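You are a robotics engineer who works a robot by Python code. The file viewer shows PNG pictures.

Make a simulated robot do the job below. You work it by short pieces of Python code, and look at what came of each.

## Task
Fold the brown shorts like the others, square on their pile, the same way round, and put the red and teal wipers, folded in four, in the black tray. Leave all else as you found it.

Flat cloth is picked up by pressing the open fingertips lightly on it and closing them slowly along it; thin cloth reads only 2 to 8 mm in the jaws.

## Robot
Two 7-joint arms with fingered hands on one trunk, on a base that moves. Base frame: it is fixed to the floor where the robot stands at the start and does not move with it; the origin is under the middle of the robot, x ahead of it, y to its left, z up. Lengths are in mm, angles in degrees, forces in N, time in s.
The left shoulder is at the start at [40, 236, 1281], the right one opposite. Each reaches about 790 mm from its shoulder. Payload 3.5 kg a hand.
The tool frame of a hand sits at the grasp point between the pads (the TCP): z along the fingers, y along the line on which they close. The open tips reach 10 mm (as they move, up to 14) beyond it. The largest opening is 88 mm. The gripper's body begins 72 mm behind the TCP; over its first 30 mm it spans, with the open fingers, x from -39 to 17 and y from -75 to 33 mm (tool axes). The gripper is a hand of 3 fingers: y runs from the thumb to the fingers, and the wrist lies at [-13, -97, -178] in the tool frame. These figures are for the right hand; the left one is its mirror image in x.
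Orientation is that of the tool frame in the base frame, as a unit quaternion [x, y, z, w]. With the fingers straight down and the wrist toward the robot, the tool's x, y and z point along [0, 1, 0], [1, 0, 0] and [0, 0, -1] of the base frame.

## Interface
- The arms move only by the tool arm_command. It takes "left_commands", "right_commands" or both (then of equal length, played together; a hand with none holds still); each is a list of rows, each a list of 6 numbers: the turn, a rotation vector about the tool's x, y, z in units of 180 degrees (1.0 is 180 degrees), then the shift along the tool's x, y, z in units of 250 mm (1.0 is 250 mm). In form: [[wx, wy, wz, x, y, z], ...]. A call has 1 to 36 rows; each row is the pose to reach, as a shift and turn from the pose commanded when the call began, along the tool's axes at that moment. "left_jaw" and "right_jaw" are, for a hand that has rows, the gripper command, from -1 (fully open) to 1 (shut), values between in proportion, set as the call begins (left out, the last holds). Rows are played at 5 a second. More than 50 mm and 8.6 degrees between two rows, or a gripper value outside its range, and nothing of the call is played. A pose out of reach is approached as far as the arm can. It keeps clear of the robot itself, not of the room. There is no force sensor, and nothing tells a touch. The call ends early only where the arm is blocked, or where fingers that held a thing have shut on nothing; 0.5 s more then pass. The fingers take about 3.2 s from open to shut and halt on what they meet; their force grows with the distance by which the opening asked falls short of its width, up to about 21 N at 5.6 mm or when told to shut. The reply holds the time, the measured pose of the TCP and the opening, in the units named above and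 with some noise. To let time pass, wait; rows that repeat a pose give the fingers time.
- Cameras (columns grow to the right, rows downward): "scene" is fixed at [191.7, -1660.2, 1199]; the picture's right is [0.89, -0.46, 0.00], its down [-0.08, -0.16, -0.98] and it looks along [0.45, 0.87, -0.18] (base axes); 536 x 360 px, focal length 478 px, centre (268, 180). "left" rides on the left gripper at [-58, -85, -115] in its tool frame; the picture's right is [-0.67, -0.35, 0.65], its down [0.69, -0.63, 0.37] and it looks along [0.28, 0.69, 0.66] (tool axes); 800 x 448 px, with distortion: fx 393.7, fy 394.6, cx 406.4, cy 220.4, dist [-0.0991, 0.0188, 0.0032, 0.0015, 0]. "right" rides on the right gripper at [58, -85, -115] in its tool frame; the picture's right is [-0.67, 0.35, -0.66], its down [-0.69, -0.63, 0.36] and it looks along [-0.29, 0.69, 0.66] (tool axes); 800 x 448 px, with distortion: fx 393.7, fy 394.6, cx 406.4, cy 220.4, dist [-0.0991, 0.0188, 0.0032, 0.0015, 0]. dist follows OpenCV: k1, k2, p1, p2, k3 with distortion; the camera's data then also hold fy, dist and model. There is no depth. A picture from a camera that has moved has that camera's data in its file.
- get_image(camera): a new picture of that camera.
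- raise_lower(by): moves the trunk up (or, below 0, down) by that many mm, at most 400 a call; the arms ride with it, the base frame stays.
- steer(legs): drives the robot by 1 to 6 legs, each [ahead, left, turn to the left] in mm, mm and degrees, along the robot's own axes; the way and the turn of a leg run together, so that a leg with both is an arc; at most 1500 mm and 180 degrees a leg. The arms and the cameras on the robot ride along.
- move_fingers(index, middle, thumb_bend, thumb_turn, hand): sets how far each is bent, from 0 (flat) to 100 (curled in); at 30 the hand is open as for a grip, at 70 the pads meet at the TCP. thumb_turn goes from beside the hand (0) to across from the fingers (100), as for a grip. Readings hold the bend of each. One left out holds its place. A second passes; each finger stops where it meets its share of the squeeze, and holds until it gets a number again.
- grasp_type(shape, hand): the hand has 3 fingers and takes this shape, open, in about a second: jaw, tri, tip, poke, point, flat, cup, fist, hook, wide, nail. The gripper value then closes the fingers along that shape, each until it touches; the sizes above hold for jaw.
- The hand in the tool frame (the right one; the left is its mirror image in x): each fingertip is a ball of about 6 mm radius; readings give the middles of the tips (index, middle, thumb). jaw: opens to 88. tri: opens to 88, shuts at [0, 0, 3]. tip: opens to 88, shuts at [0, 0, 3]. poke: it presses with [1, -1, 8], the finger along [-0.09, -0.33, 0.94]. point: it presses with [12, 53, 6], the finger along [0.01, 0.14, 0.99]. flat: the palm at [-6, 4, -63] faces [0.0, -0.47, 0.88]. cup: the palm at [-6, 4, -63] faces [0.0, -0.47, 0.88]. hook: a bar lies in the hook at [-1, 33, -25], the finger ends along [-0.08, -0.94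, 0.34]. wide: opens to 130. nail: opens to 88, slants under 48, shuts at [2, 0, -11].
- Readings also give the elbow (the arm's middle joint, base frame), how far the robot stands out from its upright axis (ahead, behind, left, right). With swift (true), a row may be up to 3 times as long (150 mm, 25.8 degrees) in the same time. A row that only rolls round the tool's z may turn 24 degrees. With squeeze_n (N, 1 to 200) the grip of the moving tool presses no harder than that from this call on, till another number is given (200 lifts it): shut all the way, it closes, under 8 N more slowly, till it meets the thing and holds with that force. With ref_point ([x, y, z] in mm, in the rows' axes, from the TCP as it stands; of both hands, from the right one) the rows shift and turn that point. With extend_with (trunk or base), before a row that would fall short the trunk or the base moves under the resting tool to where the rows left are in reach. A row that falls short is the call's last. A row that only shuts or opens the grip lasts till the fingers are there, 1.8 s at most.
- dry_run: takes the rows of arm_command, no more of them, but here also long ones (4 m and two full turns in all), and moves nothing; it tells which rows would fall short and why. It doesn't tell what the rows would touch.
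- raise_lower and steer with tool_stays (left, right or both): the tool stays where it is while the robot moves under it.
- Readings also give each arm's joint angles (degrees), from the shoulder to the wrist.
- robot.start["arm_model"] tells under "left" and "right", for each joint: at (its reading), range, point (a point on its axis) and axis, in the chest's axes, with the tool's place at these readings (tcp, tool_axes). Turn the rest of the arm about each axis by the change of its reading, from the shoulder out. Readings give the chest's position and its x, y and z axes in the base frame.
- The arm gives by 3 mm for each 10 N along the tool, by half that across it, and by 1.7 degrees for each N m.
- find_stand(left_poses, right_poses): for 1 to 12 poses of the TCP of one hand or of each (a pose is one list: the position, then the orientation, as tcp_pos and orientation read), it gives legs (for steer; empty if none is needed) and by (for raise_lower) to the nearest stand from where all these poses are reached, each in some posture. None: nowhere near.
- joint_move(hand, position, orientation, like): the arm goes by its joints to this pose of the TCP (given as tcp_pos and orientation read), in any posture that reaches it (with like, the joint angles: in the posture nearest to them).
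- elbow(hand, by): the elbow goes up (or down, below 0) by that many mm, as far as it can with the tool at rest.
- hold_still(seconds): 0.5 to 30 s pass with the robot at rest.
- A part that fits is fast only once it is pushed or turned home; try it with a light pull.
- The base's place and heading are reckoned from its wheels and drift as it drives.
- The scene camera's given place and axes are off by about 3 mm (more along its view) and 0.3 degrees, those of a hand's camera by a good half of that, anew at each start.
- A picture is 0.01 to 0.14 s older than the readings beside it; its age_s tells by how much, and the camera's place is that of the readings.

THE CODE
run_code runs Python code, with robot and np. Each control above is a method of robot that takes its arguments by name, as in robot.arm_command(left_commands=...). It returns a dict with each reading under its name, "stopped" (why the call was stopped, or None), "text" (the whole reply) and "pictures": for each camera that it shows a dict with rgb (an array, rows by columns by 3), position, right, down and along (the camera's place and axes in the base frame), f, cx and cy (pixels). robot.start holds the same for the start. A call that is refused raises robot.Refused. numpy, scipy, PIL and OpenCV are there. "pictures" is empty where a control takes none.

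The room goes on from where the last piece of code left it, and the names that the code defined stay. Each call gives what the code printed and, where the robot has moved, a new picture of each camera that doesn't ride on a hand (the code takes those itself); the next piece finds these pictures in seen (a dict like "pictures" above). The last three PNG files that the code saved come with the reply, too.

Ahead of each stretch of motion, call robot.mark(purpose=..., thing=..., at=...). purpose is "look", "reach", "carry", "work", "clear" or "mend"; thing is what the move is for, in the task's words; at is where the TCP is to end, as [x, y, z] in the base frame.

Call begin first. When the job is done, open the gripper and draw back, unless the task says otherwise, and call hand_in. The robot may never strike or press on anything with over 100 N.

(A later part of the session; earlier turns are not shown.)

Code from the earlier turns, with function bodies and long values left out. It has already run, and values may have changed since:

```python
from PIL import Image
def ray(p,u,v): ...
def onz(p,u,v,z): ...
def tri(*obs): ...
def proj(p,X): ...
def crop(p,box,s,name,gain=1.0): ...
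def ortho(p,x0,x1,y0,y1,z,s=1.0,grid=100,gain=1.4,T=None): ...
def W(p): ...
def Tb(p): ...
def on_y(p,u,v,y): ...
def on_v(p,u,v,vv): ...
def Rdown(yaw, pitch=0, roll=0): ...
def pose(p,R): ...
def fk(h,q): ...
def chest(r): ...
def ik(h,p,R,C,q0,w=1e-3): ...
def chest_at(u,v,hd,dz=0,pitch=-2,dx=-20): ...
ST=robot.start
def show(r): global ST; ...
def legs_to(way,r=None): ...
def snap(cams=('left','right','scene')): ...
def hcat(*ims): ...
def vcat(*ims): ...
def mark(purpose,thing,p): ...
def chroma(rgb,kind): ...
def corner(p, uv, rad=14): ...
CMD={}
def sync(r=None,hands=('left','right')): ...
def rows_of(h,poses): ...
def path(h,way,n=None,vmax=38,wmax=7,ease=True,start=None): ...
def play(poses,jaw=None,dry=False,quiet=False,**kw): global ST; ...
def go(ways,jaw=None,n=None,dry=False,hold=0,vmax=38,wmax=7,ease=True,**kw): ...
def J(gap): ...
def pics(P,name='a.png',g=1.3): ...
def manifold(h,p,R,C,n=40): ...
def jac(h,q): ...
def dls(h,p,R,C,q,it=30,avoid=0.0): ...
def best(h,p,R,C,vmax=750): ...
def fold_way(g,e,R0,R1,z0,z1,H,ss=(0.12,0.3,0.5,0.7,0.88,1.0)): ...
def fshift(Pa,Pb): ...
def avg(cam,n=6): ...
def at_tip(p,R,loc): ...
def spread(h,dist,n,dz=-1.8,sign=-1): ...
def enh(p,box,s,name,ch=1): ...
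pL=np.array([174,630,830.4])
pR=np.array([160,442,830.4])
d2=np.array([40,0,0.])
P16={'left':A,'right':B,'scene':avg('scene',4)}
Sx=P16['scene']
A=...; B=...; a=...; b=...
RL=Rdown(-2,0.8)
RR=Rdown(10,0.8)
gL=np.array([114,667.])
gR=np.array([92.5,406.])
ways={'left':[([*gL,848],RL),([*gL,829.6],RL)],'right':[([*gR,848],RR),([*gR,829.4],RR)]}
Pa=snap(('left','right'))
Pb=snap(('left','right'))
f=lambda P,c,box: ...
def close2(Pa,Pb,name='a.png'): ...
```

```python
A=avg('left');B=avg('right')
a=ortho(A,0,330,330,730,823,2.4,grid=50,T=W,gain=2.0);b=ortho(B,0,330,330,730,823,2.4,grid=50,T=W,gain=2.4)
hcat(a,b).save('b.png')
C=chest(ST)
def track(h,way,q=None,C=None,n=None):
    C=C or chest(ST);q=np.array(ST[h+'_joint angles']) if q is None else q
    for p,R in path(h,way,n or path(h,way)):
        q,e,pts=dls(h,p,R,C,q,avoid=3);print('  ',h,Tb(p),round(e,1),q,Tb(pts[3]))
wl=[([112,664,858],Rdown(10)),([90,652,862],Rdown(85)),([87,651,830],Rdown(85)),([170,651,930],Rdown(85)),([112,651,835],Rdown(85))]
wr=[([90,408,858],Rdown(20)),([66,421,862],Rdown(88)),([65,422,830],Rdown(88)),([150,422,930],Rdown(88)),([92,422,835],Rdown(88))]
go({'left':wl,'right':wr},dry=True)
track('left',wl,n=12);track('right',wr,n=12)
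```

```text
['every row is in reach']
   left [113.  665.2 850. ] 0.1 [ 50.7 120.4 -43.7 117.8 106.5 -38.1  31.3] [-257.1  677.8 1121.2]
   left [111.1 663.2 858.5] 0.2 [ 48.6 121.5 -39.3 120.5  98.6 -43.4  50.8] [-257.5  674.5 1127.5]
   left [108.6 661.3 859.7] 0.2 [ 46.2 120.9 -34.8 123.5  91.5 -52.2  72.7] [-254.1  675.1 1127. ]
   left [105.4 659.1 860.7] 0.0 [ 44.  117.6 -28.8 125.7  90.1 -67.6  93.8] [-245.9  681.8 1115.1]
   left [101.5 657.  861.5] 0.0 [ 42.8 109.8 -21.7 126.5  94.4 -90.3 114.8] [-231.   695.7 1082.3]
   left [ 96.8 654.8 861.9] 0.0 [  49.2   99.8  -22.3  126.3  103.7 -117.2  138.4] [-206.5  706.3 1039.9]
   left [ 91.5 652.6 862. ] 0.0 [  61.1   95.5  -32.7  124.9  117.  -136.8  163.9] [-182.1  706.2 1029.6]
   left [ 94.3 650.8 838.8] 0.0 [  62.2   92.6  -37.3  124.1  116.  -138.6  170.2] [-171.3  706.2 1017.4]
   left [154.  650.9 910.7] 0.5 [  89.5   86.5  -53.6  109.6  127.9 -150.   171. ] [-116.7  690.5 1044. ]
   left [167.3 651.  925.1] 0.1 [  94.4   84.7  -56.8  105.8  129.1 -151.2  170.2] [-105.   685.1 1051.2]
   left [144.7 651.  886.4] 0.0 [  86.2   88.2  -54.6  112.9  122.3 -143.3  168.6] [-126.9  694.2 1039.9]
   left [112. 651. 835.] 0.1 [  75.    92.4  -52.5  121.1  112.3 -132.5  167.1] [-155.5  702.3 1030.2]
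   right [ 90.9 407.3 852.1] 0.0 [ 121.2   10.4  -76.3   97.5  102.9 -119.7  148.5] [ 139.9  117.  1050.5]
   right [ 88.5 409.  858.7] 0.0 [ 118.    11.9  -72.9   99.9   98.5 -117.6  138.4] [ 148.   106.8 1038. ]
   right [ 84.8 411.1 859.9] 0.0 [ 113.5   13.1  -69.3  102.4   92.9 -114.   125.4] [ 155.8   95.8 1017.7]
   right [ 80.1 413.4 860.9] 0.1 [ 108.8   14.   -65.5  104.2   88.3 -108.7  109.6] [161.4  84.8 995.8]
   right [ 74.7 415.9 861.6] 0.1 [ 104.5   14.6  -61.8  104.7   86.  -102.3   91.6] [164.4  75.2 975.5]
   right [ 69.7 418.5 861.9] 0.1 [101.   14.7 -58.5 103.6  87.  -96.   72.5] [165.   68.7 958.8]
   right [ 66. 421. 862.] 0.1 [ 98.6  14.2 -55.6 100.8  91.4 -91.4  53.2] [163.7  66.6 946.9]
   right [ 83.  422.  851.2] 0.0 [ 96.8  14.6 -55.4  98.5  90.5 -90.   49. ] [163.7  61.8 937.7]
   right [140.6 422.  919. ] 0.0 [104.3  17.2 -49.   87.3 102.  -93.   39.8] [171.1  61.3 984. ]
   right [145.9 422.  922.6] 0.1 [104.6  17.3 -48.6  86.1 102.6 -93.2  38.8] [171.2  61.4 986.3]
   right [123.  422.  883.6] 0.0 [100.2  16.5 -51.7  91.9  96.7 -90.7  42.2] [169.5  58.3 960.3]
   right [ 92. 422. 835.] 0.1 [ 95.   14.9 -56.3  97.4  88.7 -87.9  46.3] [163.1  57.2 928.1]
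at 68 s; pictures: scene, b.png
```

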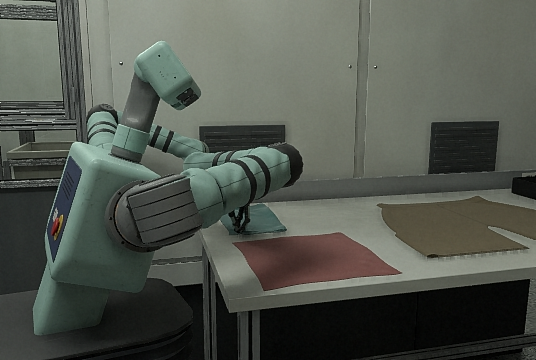

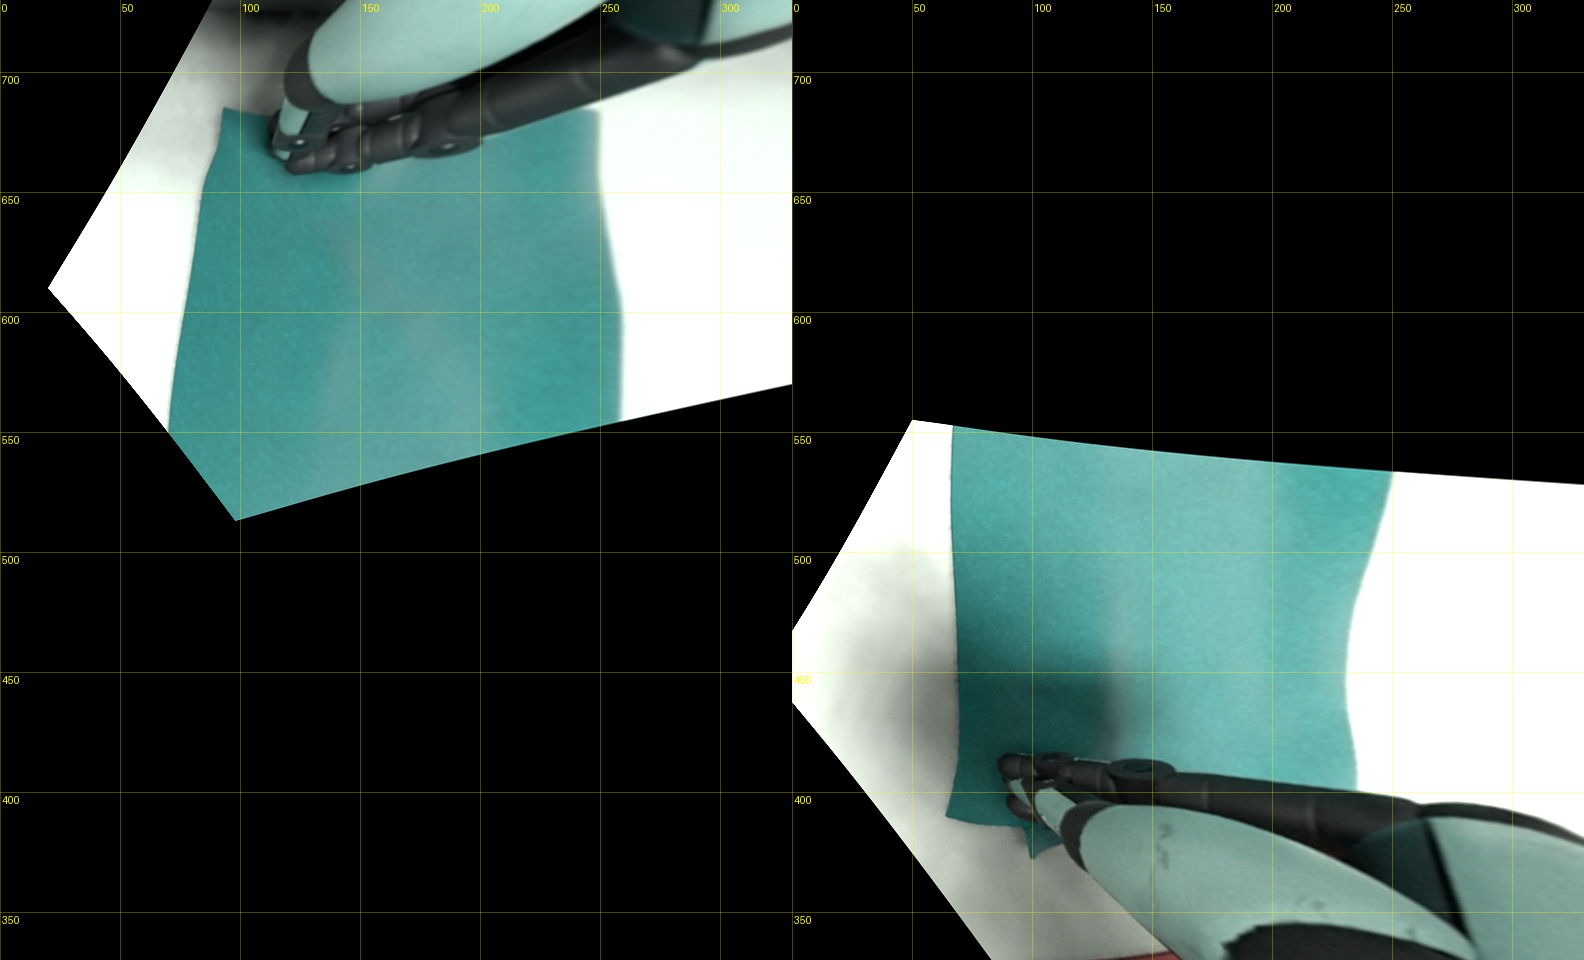

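```python
RL=Rdown(70);RR=Rdown(88)
gL=np.array([97,651.]);gR=np.array([79,423.])
mark('mend','teal wiper',[*gR,830])
wl=[([113,665,852],Rdown(4)),([100,653,858],Rdown(66)),([*gL,845],RL)]
wr=[([92,407,852],Rdown(16)),([81,421,858],Rdown(84)),([*gR,845],RR)]
if go({'left':wl,'right':wr},dry=True,wmax=8):
    r=go({'left':wl,'right':wr},wmax=8,jaw={'left':J(44),'right':J(44)})
    A=avg('left',3);B=avg('right',3);pics({'left':A,'right':B},g=1.6)
    a=ortho(A,0,330,330,730,823,2.4,grid=50,T=W,gain=2.0);b=ortho(B,0,330,330,730,823,2.4,grid=50,T=W,gain=2.4)
    hcat(a,b).save('b.png')
```

```text
['every row is in reach']
stopped None t 71.6
left T [ 97.3 651.6 844.8] gap 42.1 elbow [-202.8  701.5 1041. ] q [  53.2   99.4  -29.3  127.2  102.5 -117.6  143.8] bend [50.0, 50.0, 51.0, 100.0]
right T [ 79.6 423.  844.1] gap 43.2 elbow [161.9  59.2 941. ] q [ 97.7  14.6 -57.3  98.8  89.6 -88.2  49.8] bend [51.0, 50.0, 50.0, 100.0]
base [-292.   144.4] 12.35 chest [-219.4  162.5  999.6] pitch 19.956096894458643 [-93.0, 362.0]
left err [ 0.3  0.6 -0.2] tips [[-4.8, 27.5, 3.1], [8.9, 28.4, 3.2], [-0.2, -28.9, 2.7]]
right err [ 0.6 -0.  -0.9] tips [[4.6, 27.6, 3.1], [-9.3, 28.7, 3.4], [-0.3, -28.6, 2.0]]
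at 72 s; pictures: scene, a.png, b.png
```

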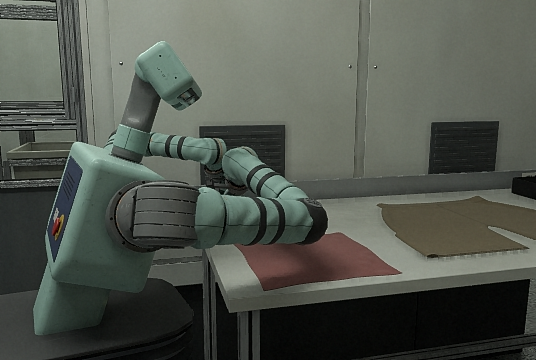

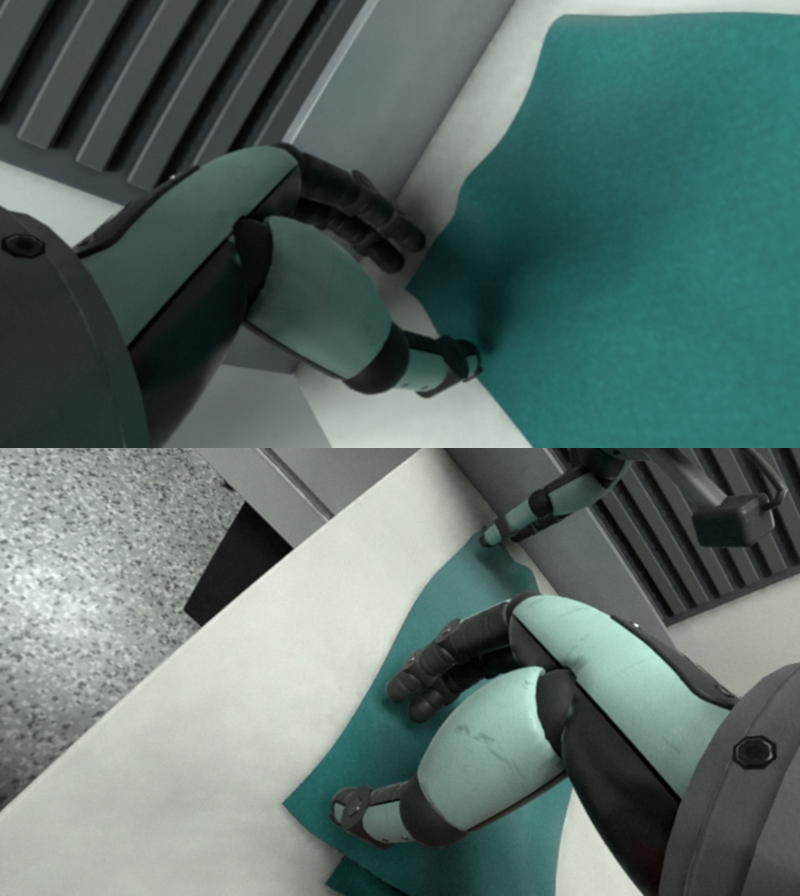

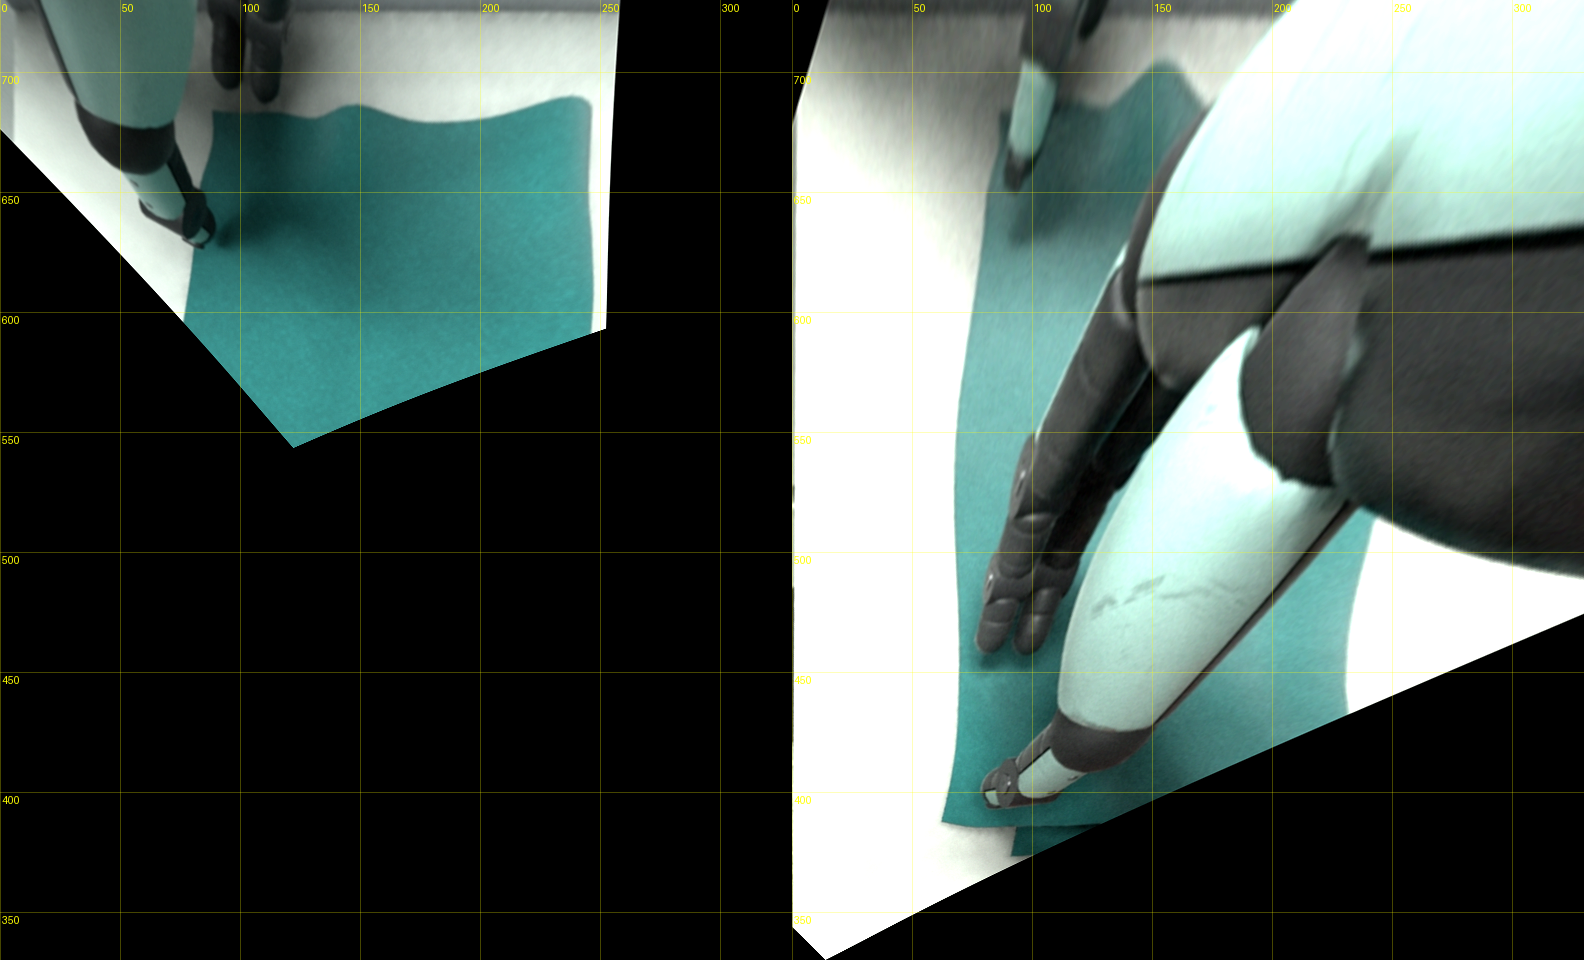

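```python
gL=np.array([97,648.]);gR=np.array([78,423.])
r=go({'left':[([*gL,829.4],RL)],'right':[([*gR,829.4],RR)]},n=3)
Pa=snap(('left','right'))
r=play({h:[CMD[h]]*5 for h in('left','right')},jaw={'left':1,'right':1})
Pb=snap(('left','right'));close2(Pa,Pb);pics(Pb,'b.png',1.6)
```

```text
stopped None t 72.7
left T [ 97.  648.3 831.1] gap 42.7 elbow [-200.1  703.2 1032. ] q [  52.1   97.5  -30.5  127.6   99.6 -117.5  145.2] bend [50.0, 50.0, 51.0, 100.0]
right T [ 78.  423.4 830.8] gap 43.5 elbow [158.   58.3 927. ] q [ 94.9  13.7 -57.5  98.7  87.  -87.9  48.9] bend [51.0, 50.0, 50.0, 100.0]
base [-292.   144.4] 12.35 chest [-221.   161.6 1000.9] pitch 19.773334686297947 [-93.0, 362.0]
left err [0.  0.3 1.7] tips [[-4.6, 28.9, 3.1], [8.9, 28.4, 3.2], [-0.2, -28.9, 2.7]]
right err [-0.   0.4  1.4] tips [[4.6, 27.6, 3.1], [-9.3, 28.7, 3.4], [-0.3, -28.6, 2.0]]
stopped None t 76.4
left T [ 96.9 646.9 831.2] gap 0.0 elbow [-200.1  703.2 1033. ] q [  51.9   97.7  -30.3  127.6   99.9 -117.   144.7] bend [74.0, 72.0, 65.0, 100.0]
right T [ 78.5 424.4 831.6] gap 1.9 elbow [157.8  59.3 928. ] q [ 95.1  13.5 -57.4  98.5  86.9 -87.8  48.9] bend [63.0, 64.0, 70.0, 100.0]
base [-292.   144.4] 12.35 chest [-220.8  161.1 1000.7] pitch 19.791601444362815 [-93.0, 362.0]
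left err [-0.1 -1.1  1.8] tips [[-3.7, -7.3, 0.2], [8.9, -0.9, 3.9], [-1.0, -13.4, 2.7]]
right err [0.5 1.4 2.2] tips [[7.8, 12.1, 4.0], [-9.2, 13.0, 3.2], [1.6, 1.9, 1.1]]
at 76 s; pictures: scene, a.png, b.png
```

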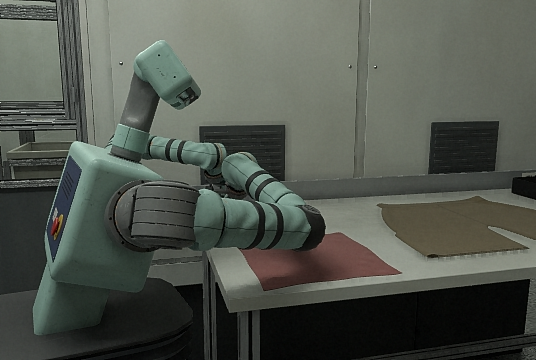

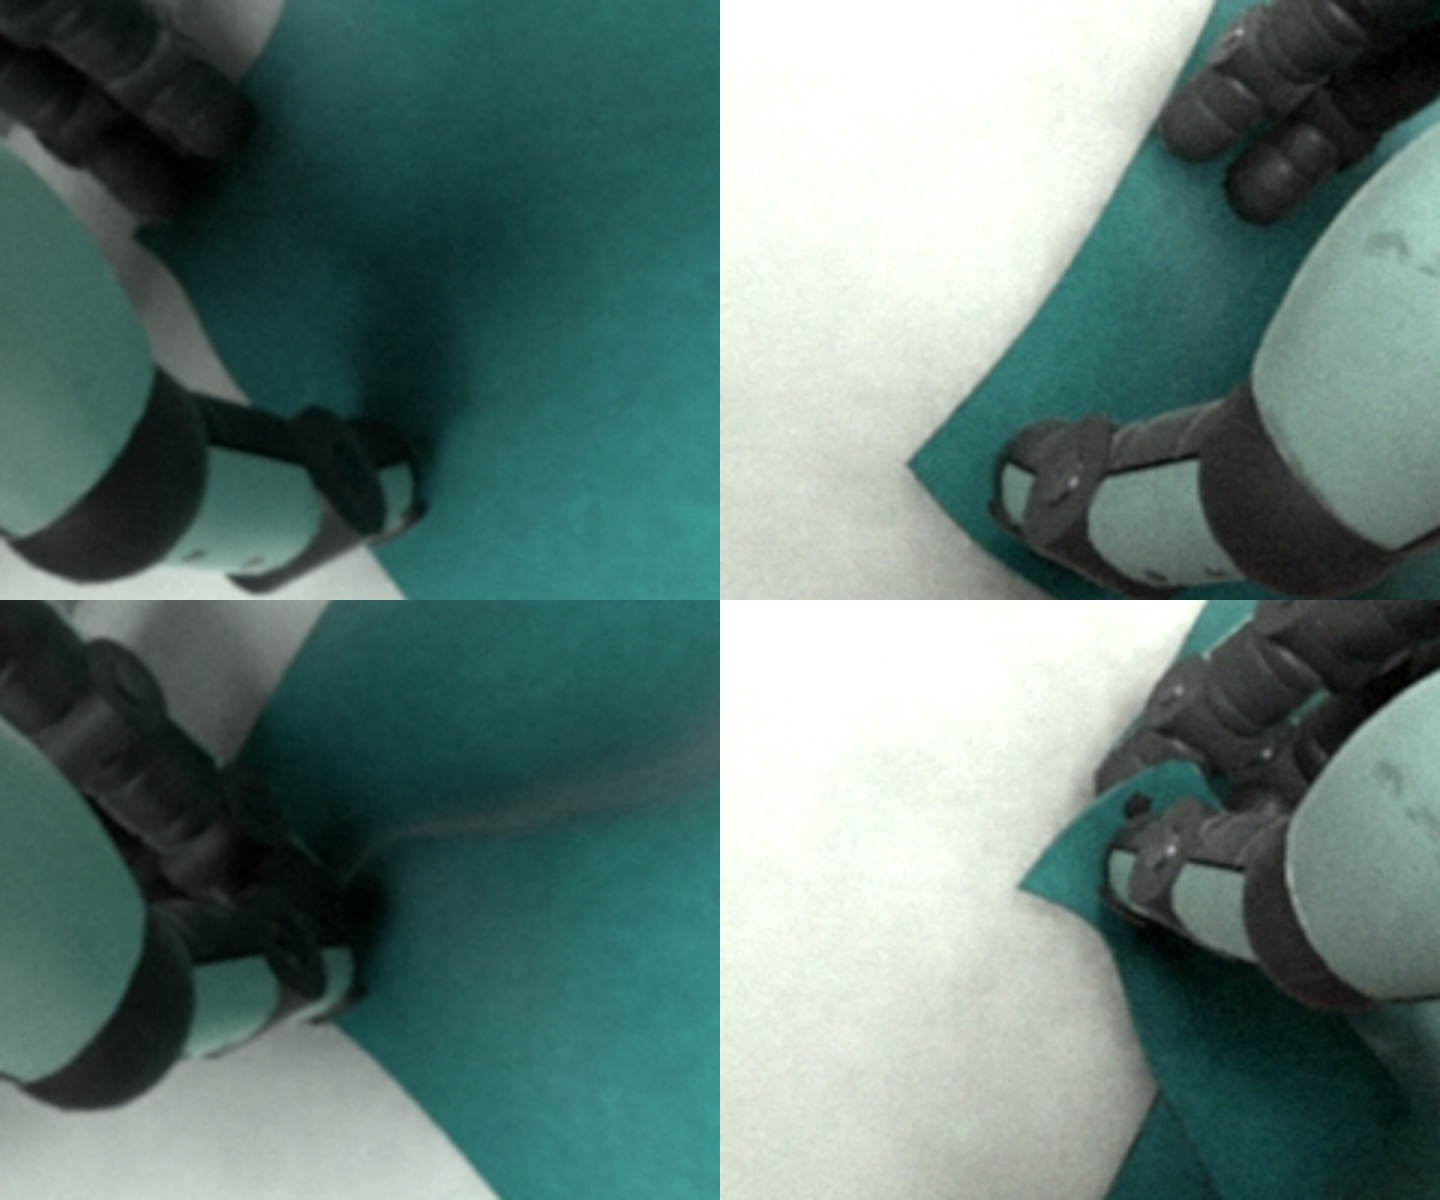

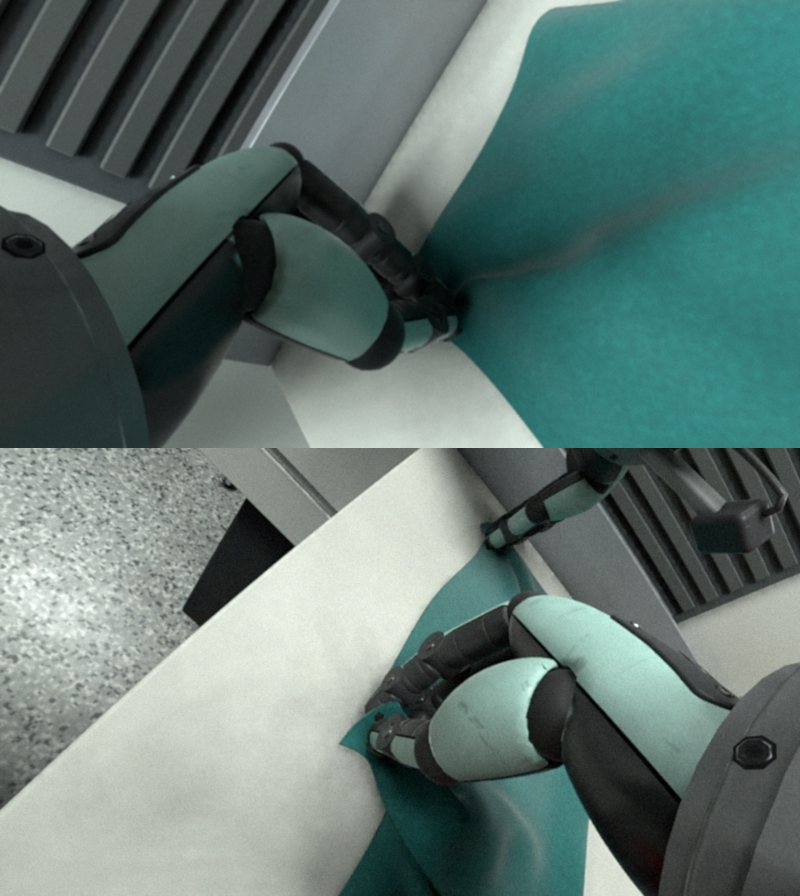

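```python
wl=[([108,638,872],RL),([160,632,940],RL),([248,630,975],RL)]
wr=[([90,430,872],RR),([143,435,940],RR),([232,437,975],RR)]
mark('mend','teal wiper',[108,430,838])
if go({'left':wl,'right':wr},dry=True):
    r=go({'left':wl,'right':wr},vmax=26)
    P18=snap();pics(P18,g=1.6);crop(P18['scene'],(190,120,410,300),5,'b.png',1.4)
```

```text
['every row is in reach']
stopped None t 80.1
left T [248.7 630.2 974.9] gap 0.0 elbow [ -49.7  650.1 1062. ] q [ 103.6   73.4  -56.5   89.   116.7 -143.1  142.5] bend [71.0, 71.0, 68.0, 100.0]
right T [232.3 437.3 975.6] gap 1.6 elbow [ 153.9   90.2 1035. ] q [114.6  12.7 -42.7  57.1 109.4 -96.3  19.7] bend [65.0, 63.0, 70.0, 100.0]
base [-292.   144.4] 12.35 chest [-218.2  162.4  999.1] pitch 20.041458292535143 [-93.0, 362.0]
left err [ 0.7  0.2 -0.1] tips [[-6.5, -1.4, 2.9], [9.4, 2.3, 3.4], [3.2, -4.7, -0.3]]
right err [0.3 0.3 0.6] tips [[7.6, 11.2, 4.0], [-8.6, 13.4, 4.1], [1.2, 2.7, 1.6]]
at 80 s; pictures: scene, a.png, b.png
```

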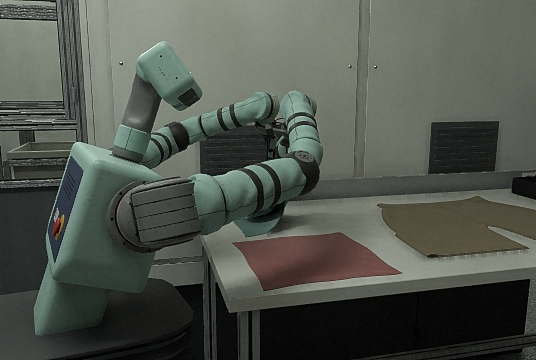

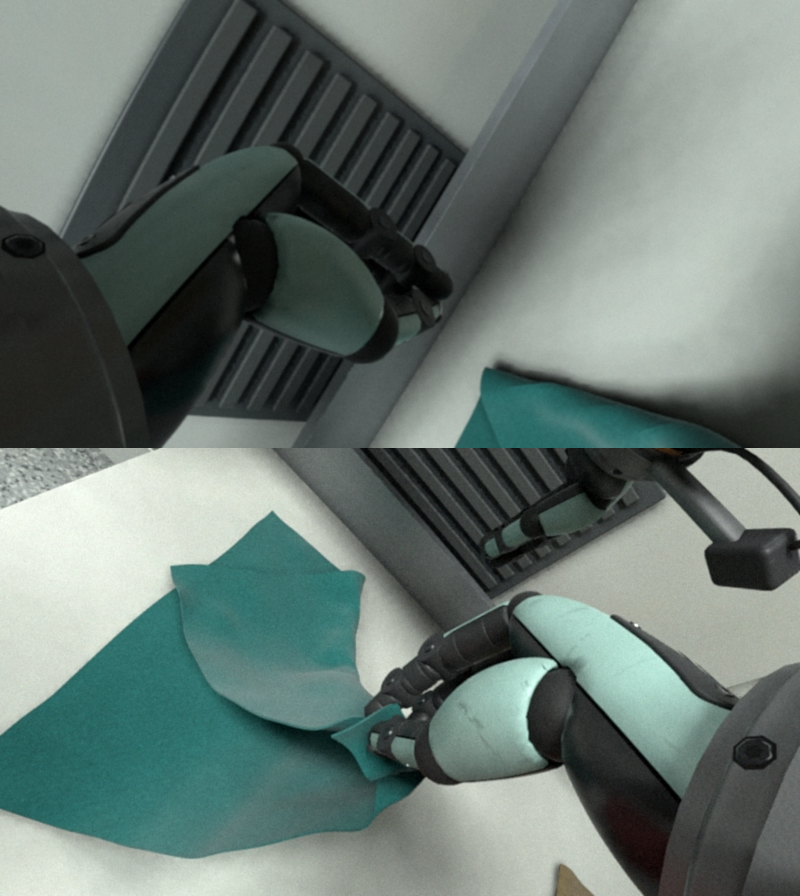

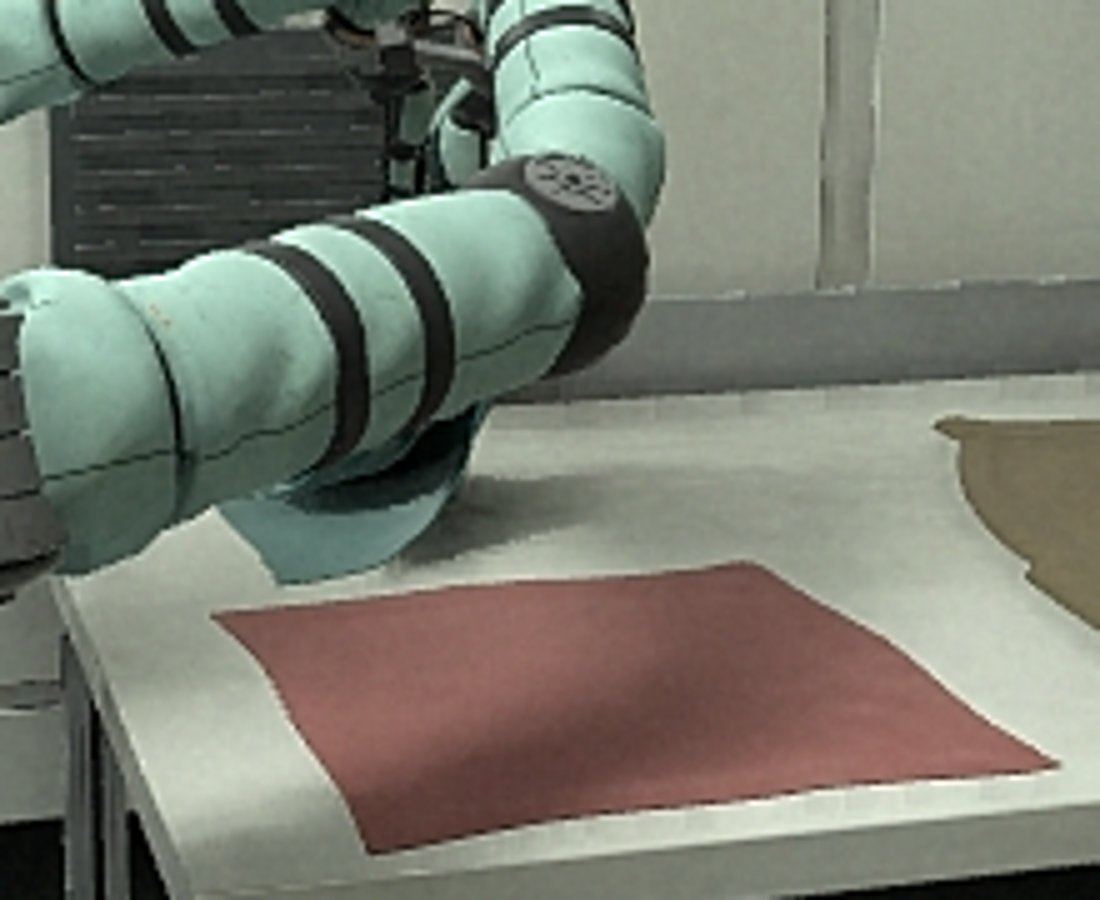

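```python
A=avg('left',3);B=avg('right',5)
a=ortho(A,0,330,330,730,824,2.4,grid=50,T=W,gain=2.0);b=ortho(B,0,330,330,730,824,2.4,grid=50,T=W,gain=2.0)
hcat(a,b).save('b.png');crop(B,(0,20,480,440),3,'a.png',2.0)
```

```text
at 80 s; pictures: b.png, a.png
```

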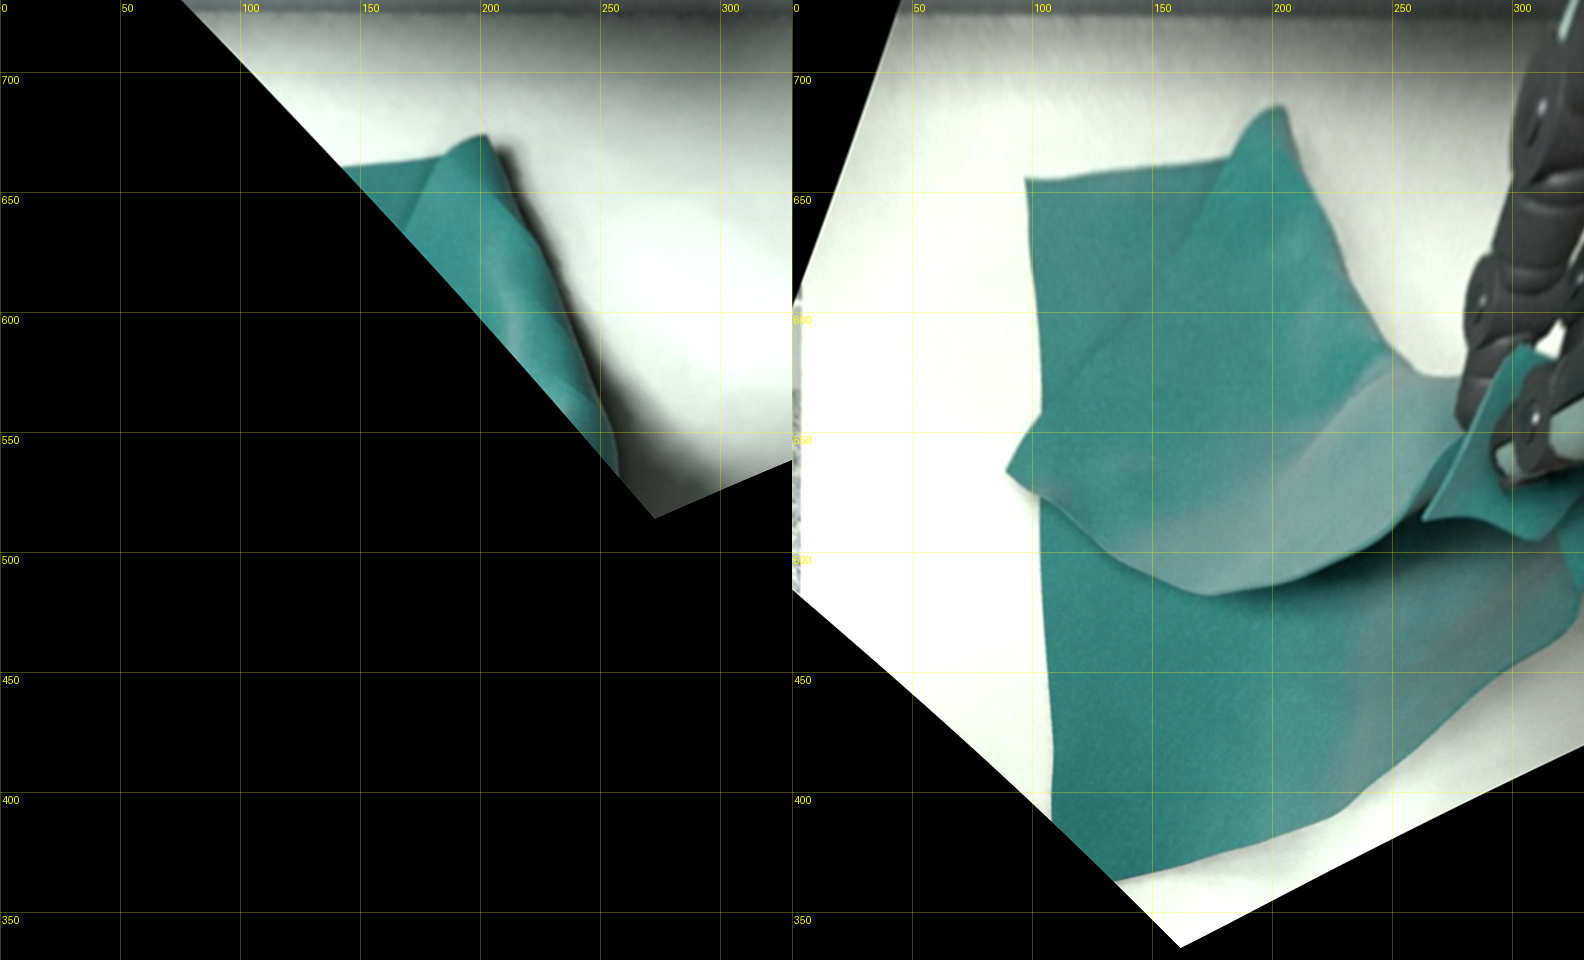

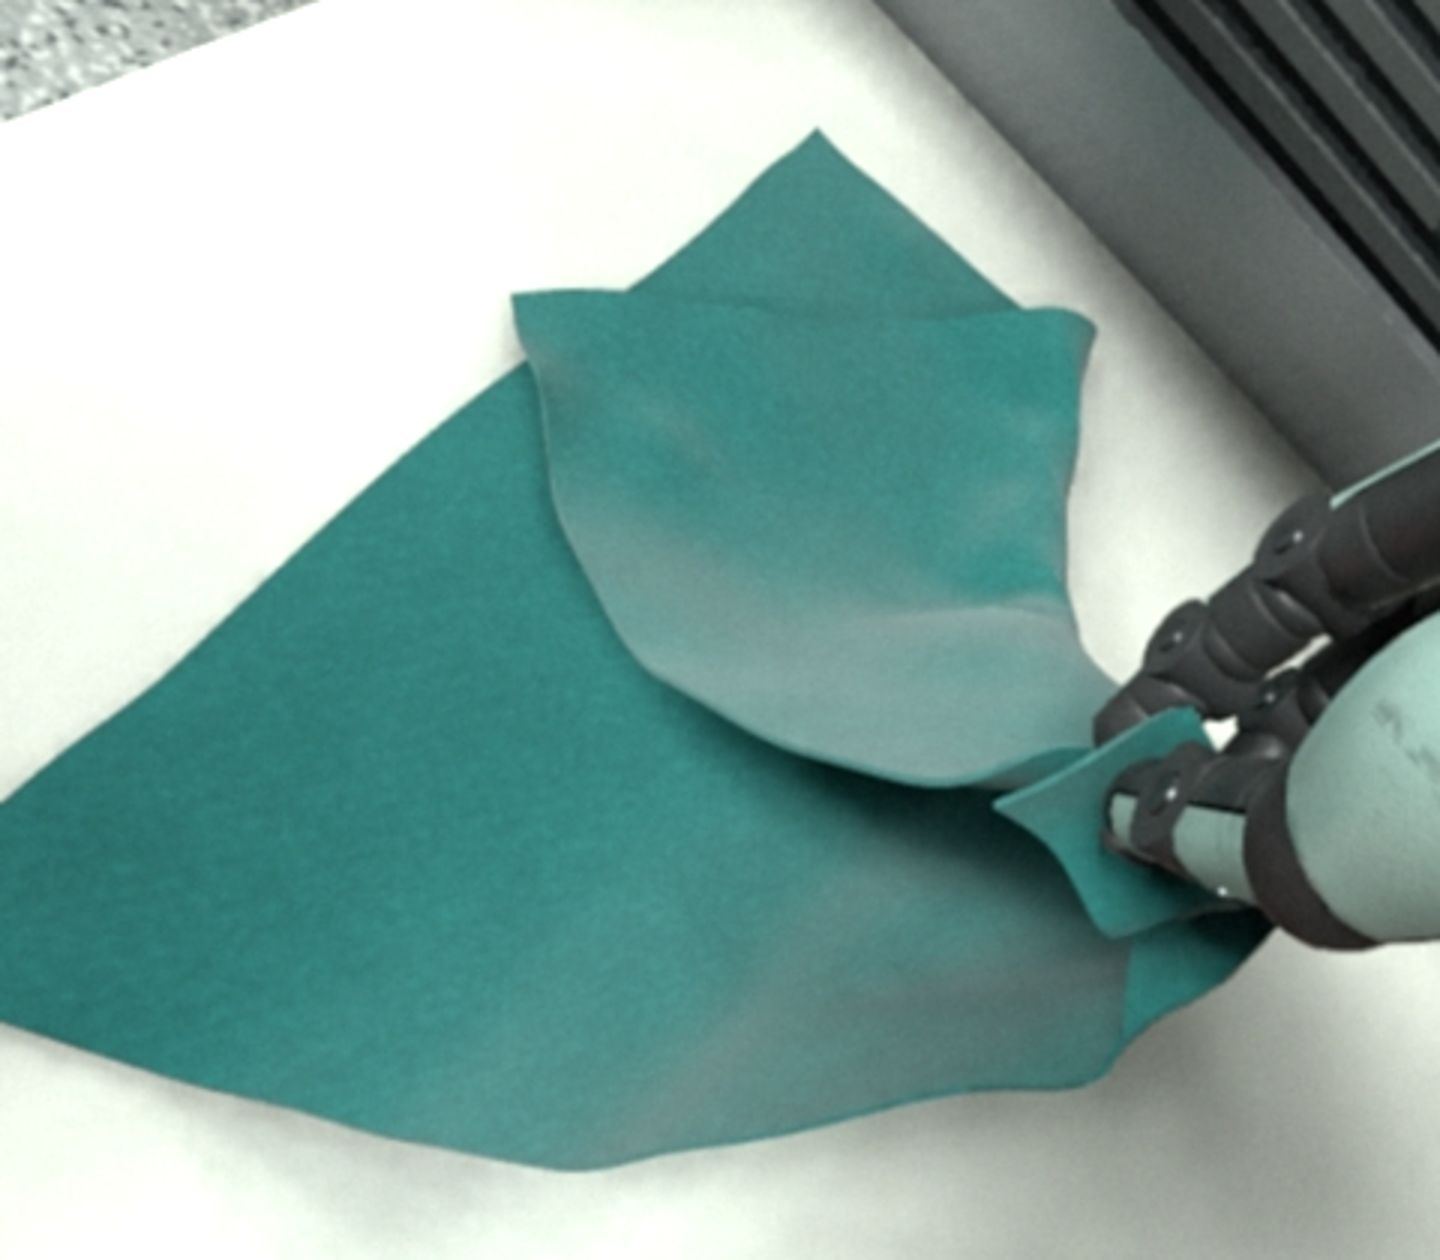

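```python
wr=[([290,420,935],Rdown(66)),([335,405,866],Rdown(42))]
wl=[([190,640,945],Rdown(35)),([140,640,880],Rdown(0))]
mark('mend','teal wiper',[335,405,866])
if go({'left':wl,'right':wr},dry=True,wmax=8):
    r=go({'left':wl,'right':wr},wmax=8,jaw={'left':J(50)})
    play({'right':[CMD['right']]*2},jaw={'right':J(50)},quiet=True)
    wr=[([310,400,900],Rdown(35)),([150,385,885],Rdown(10))]
    mark('mend','teal wiper',[145,378,830])
    if go({'right':wr},dry=True):
        r=go({'right':wr},jaw={'right':J(50)})
    A=avg('left',3);B=avg('right',3);pics({'left':A,'right':B},g=1.6)
    a=ortho(A,0,400,300,730,823,2,grid=50,T=W,gain=2.0);b=ortho(B,0,400,300,730,823,2,grid=50,T=W,gain=2.0)
    hcat(a,b).save('b.png')
```

```text
['every row is in reach']
stopped None t 84.0
left T [139.9 640.1 879.7] gap 50.0 elbow [-241.   675.5 1120. ] q [ 33.2 118.  -18.1 113.7 114.9 -46.1  28.2] bend [47.0, 47.0, 48.0, 100.0]
right T [335.1 405.8 866. ] gap 1.4 elbow [166.5  66.4 990. ] q [106.2  16.1 -55.7  58.8  80.8 -84.9  58.2] bend [68.0, 67.0, 70.0, 100.0]
base [-292.   144.4] 12.35 chest [-219.3  162.5  999.8] pitch 19.943906182733496 [-93.0, 362.0]
left err [-0.1  0.1 -0.3] tips [[-5.9, 30.8, 4.5], [8.7, 31.0, 3.9], [-0.2, -31.4, 2.3]]
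right err [0.1 0.8 0. ] tips [[8.7, 9.0, 3.5], [-10.1, 9.8, 3.2], [1.4, 3.7, 0.0]]
['every row is in reach']
stopped None t 87.3
left T [139.4 640.3 879.5] gap 50.0 elbow [-241.   675.5 1120. ] q [ 33.1 117.8 -17.9 113.7 114.8 -46.4  28.3] bend [47.0, 47.0, 48.0, 100.0]
right T [149.8 384.6 884.4] gap 52.7 elbow [ 153.5   82.9 1060. ] q [ 120.6   16.8  -72.7   94.8  106.5 -124.2  146.6] bend [47.0, 47.0, 45.0, 100.0]
base [-292.   144.4] 12.35 chest [-220.   162.7  999.9] pitch 19.913433519121757 [-93.0, 362.0]
right err [-0.2 -0.4 -0.6] tips [[5.0, 30.2, 4.4], [-9.2, 31.0, 3.1], [-0.2, -32.1, 1.9]]
at 87 s; pictures: scene, a.png, b.png
```

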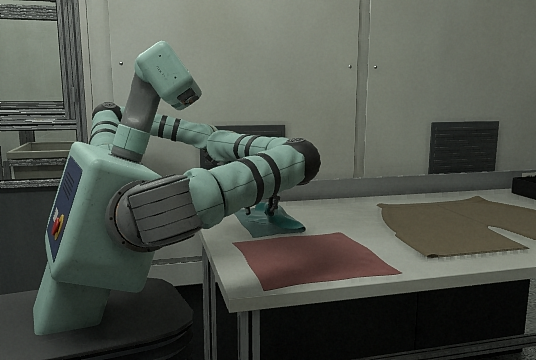

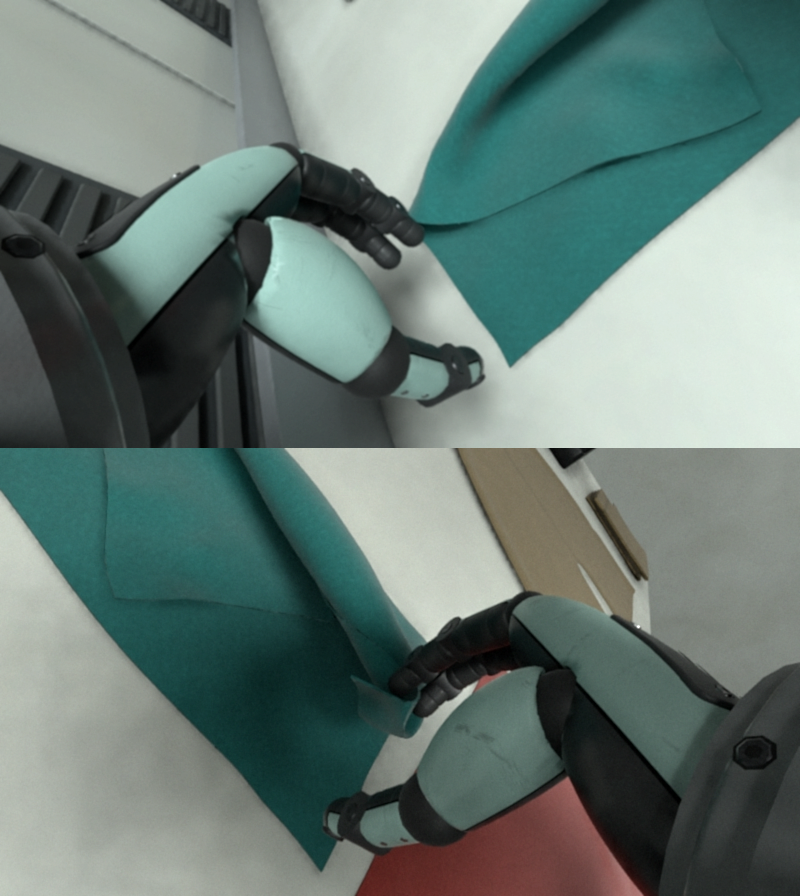

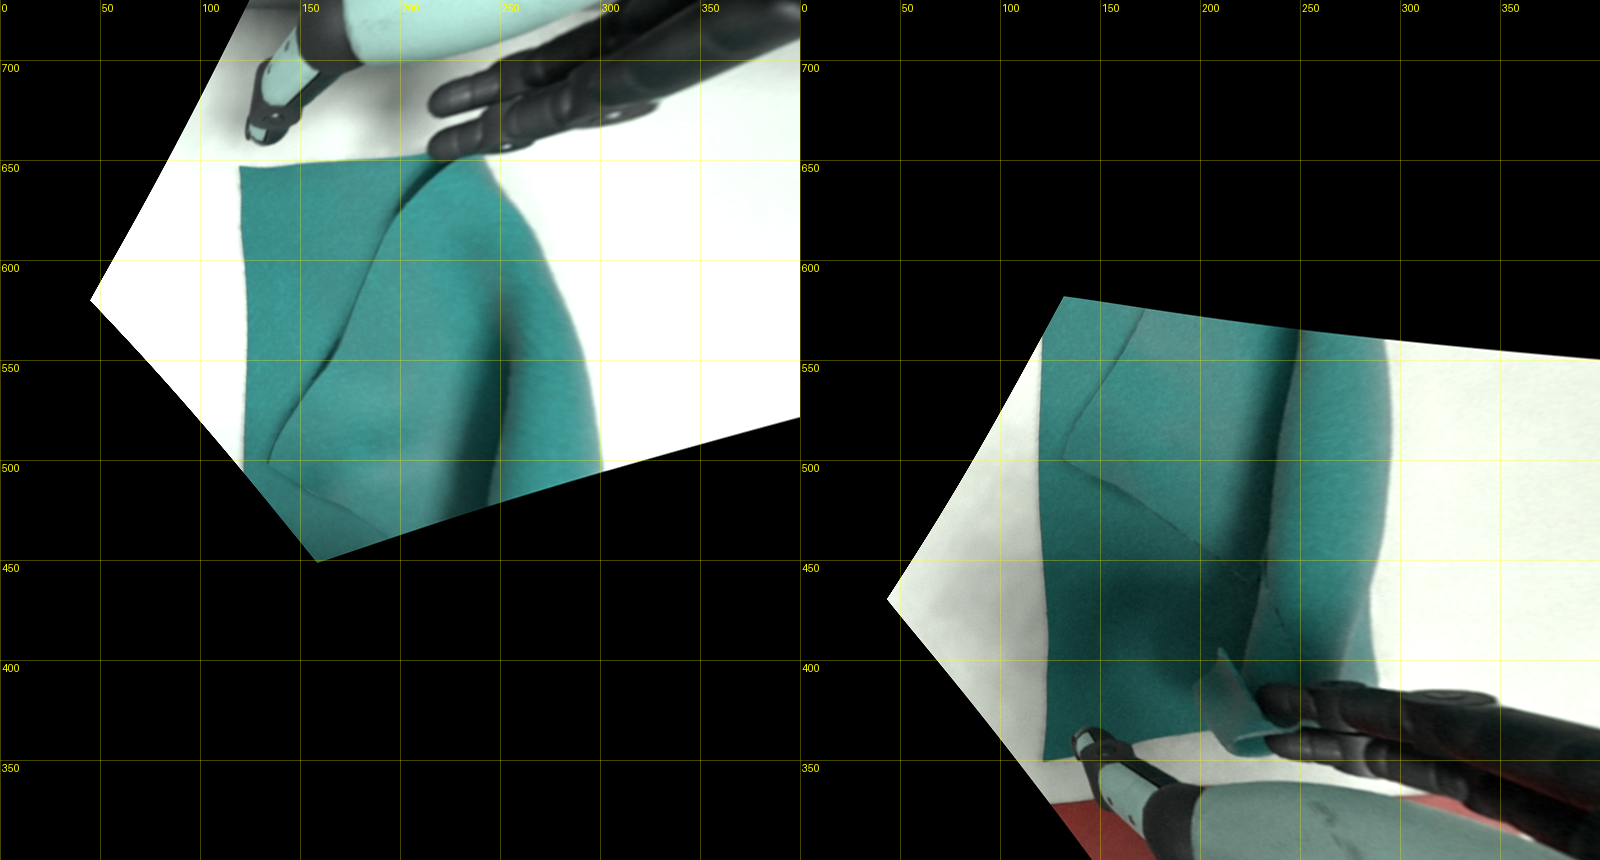

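```python
B=avg('right',10);Sx=avg('scene',10)
crop(B,(320,170,480,310),7,'a.png',3.0);crop(Sx,(225,185,315,245),12,'b.png',1.9)
print(ST['right_fingertips'])
```

```text
[[5.0, 30.2, 4.4], [-9.2, 31.0, 3.1], [-0.2, -32.1, 1.9]]
at 87 s; pictures: a.png, b.png
```

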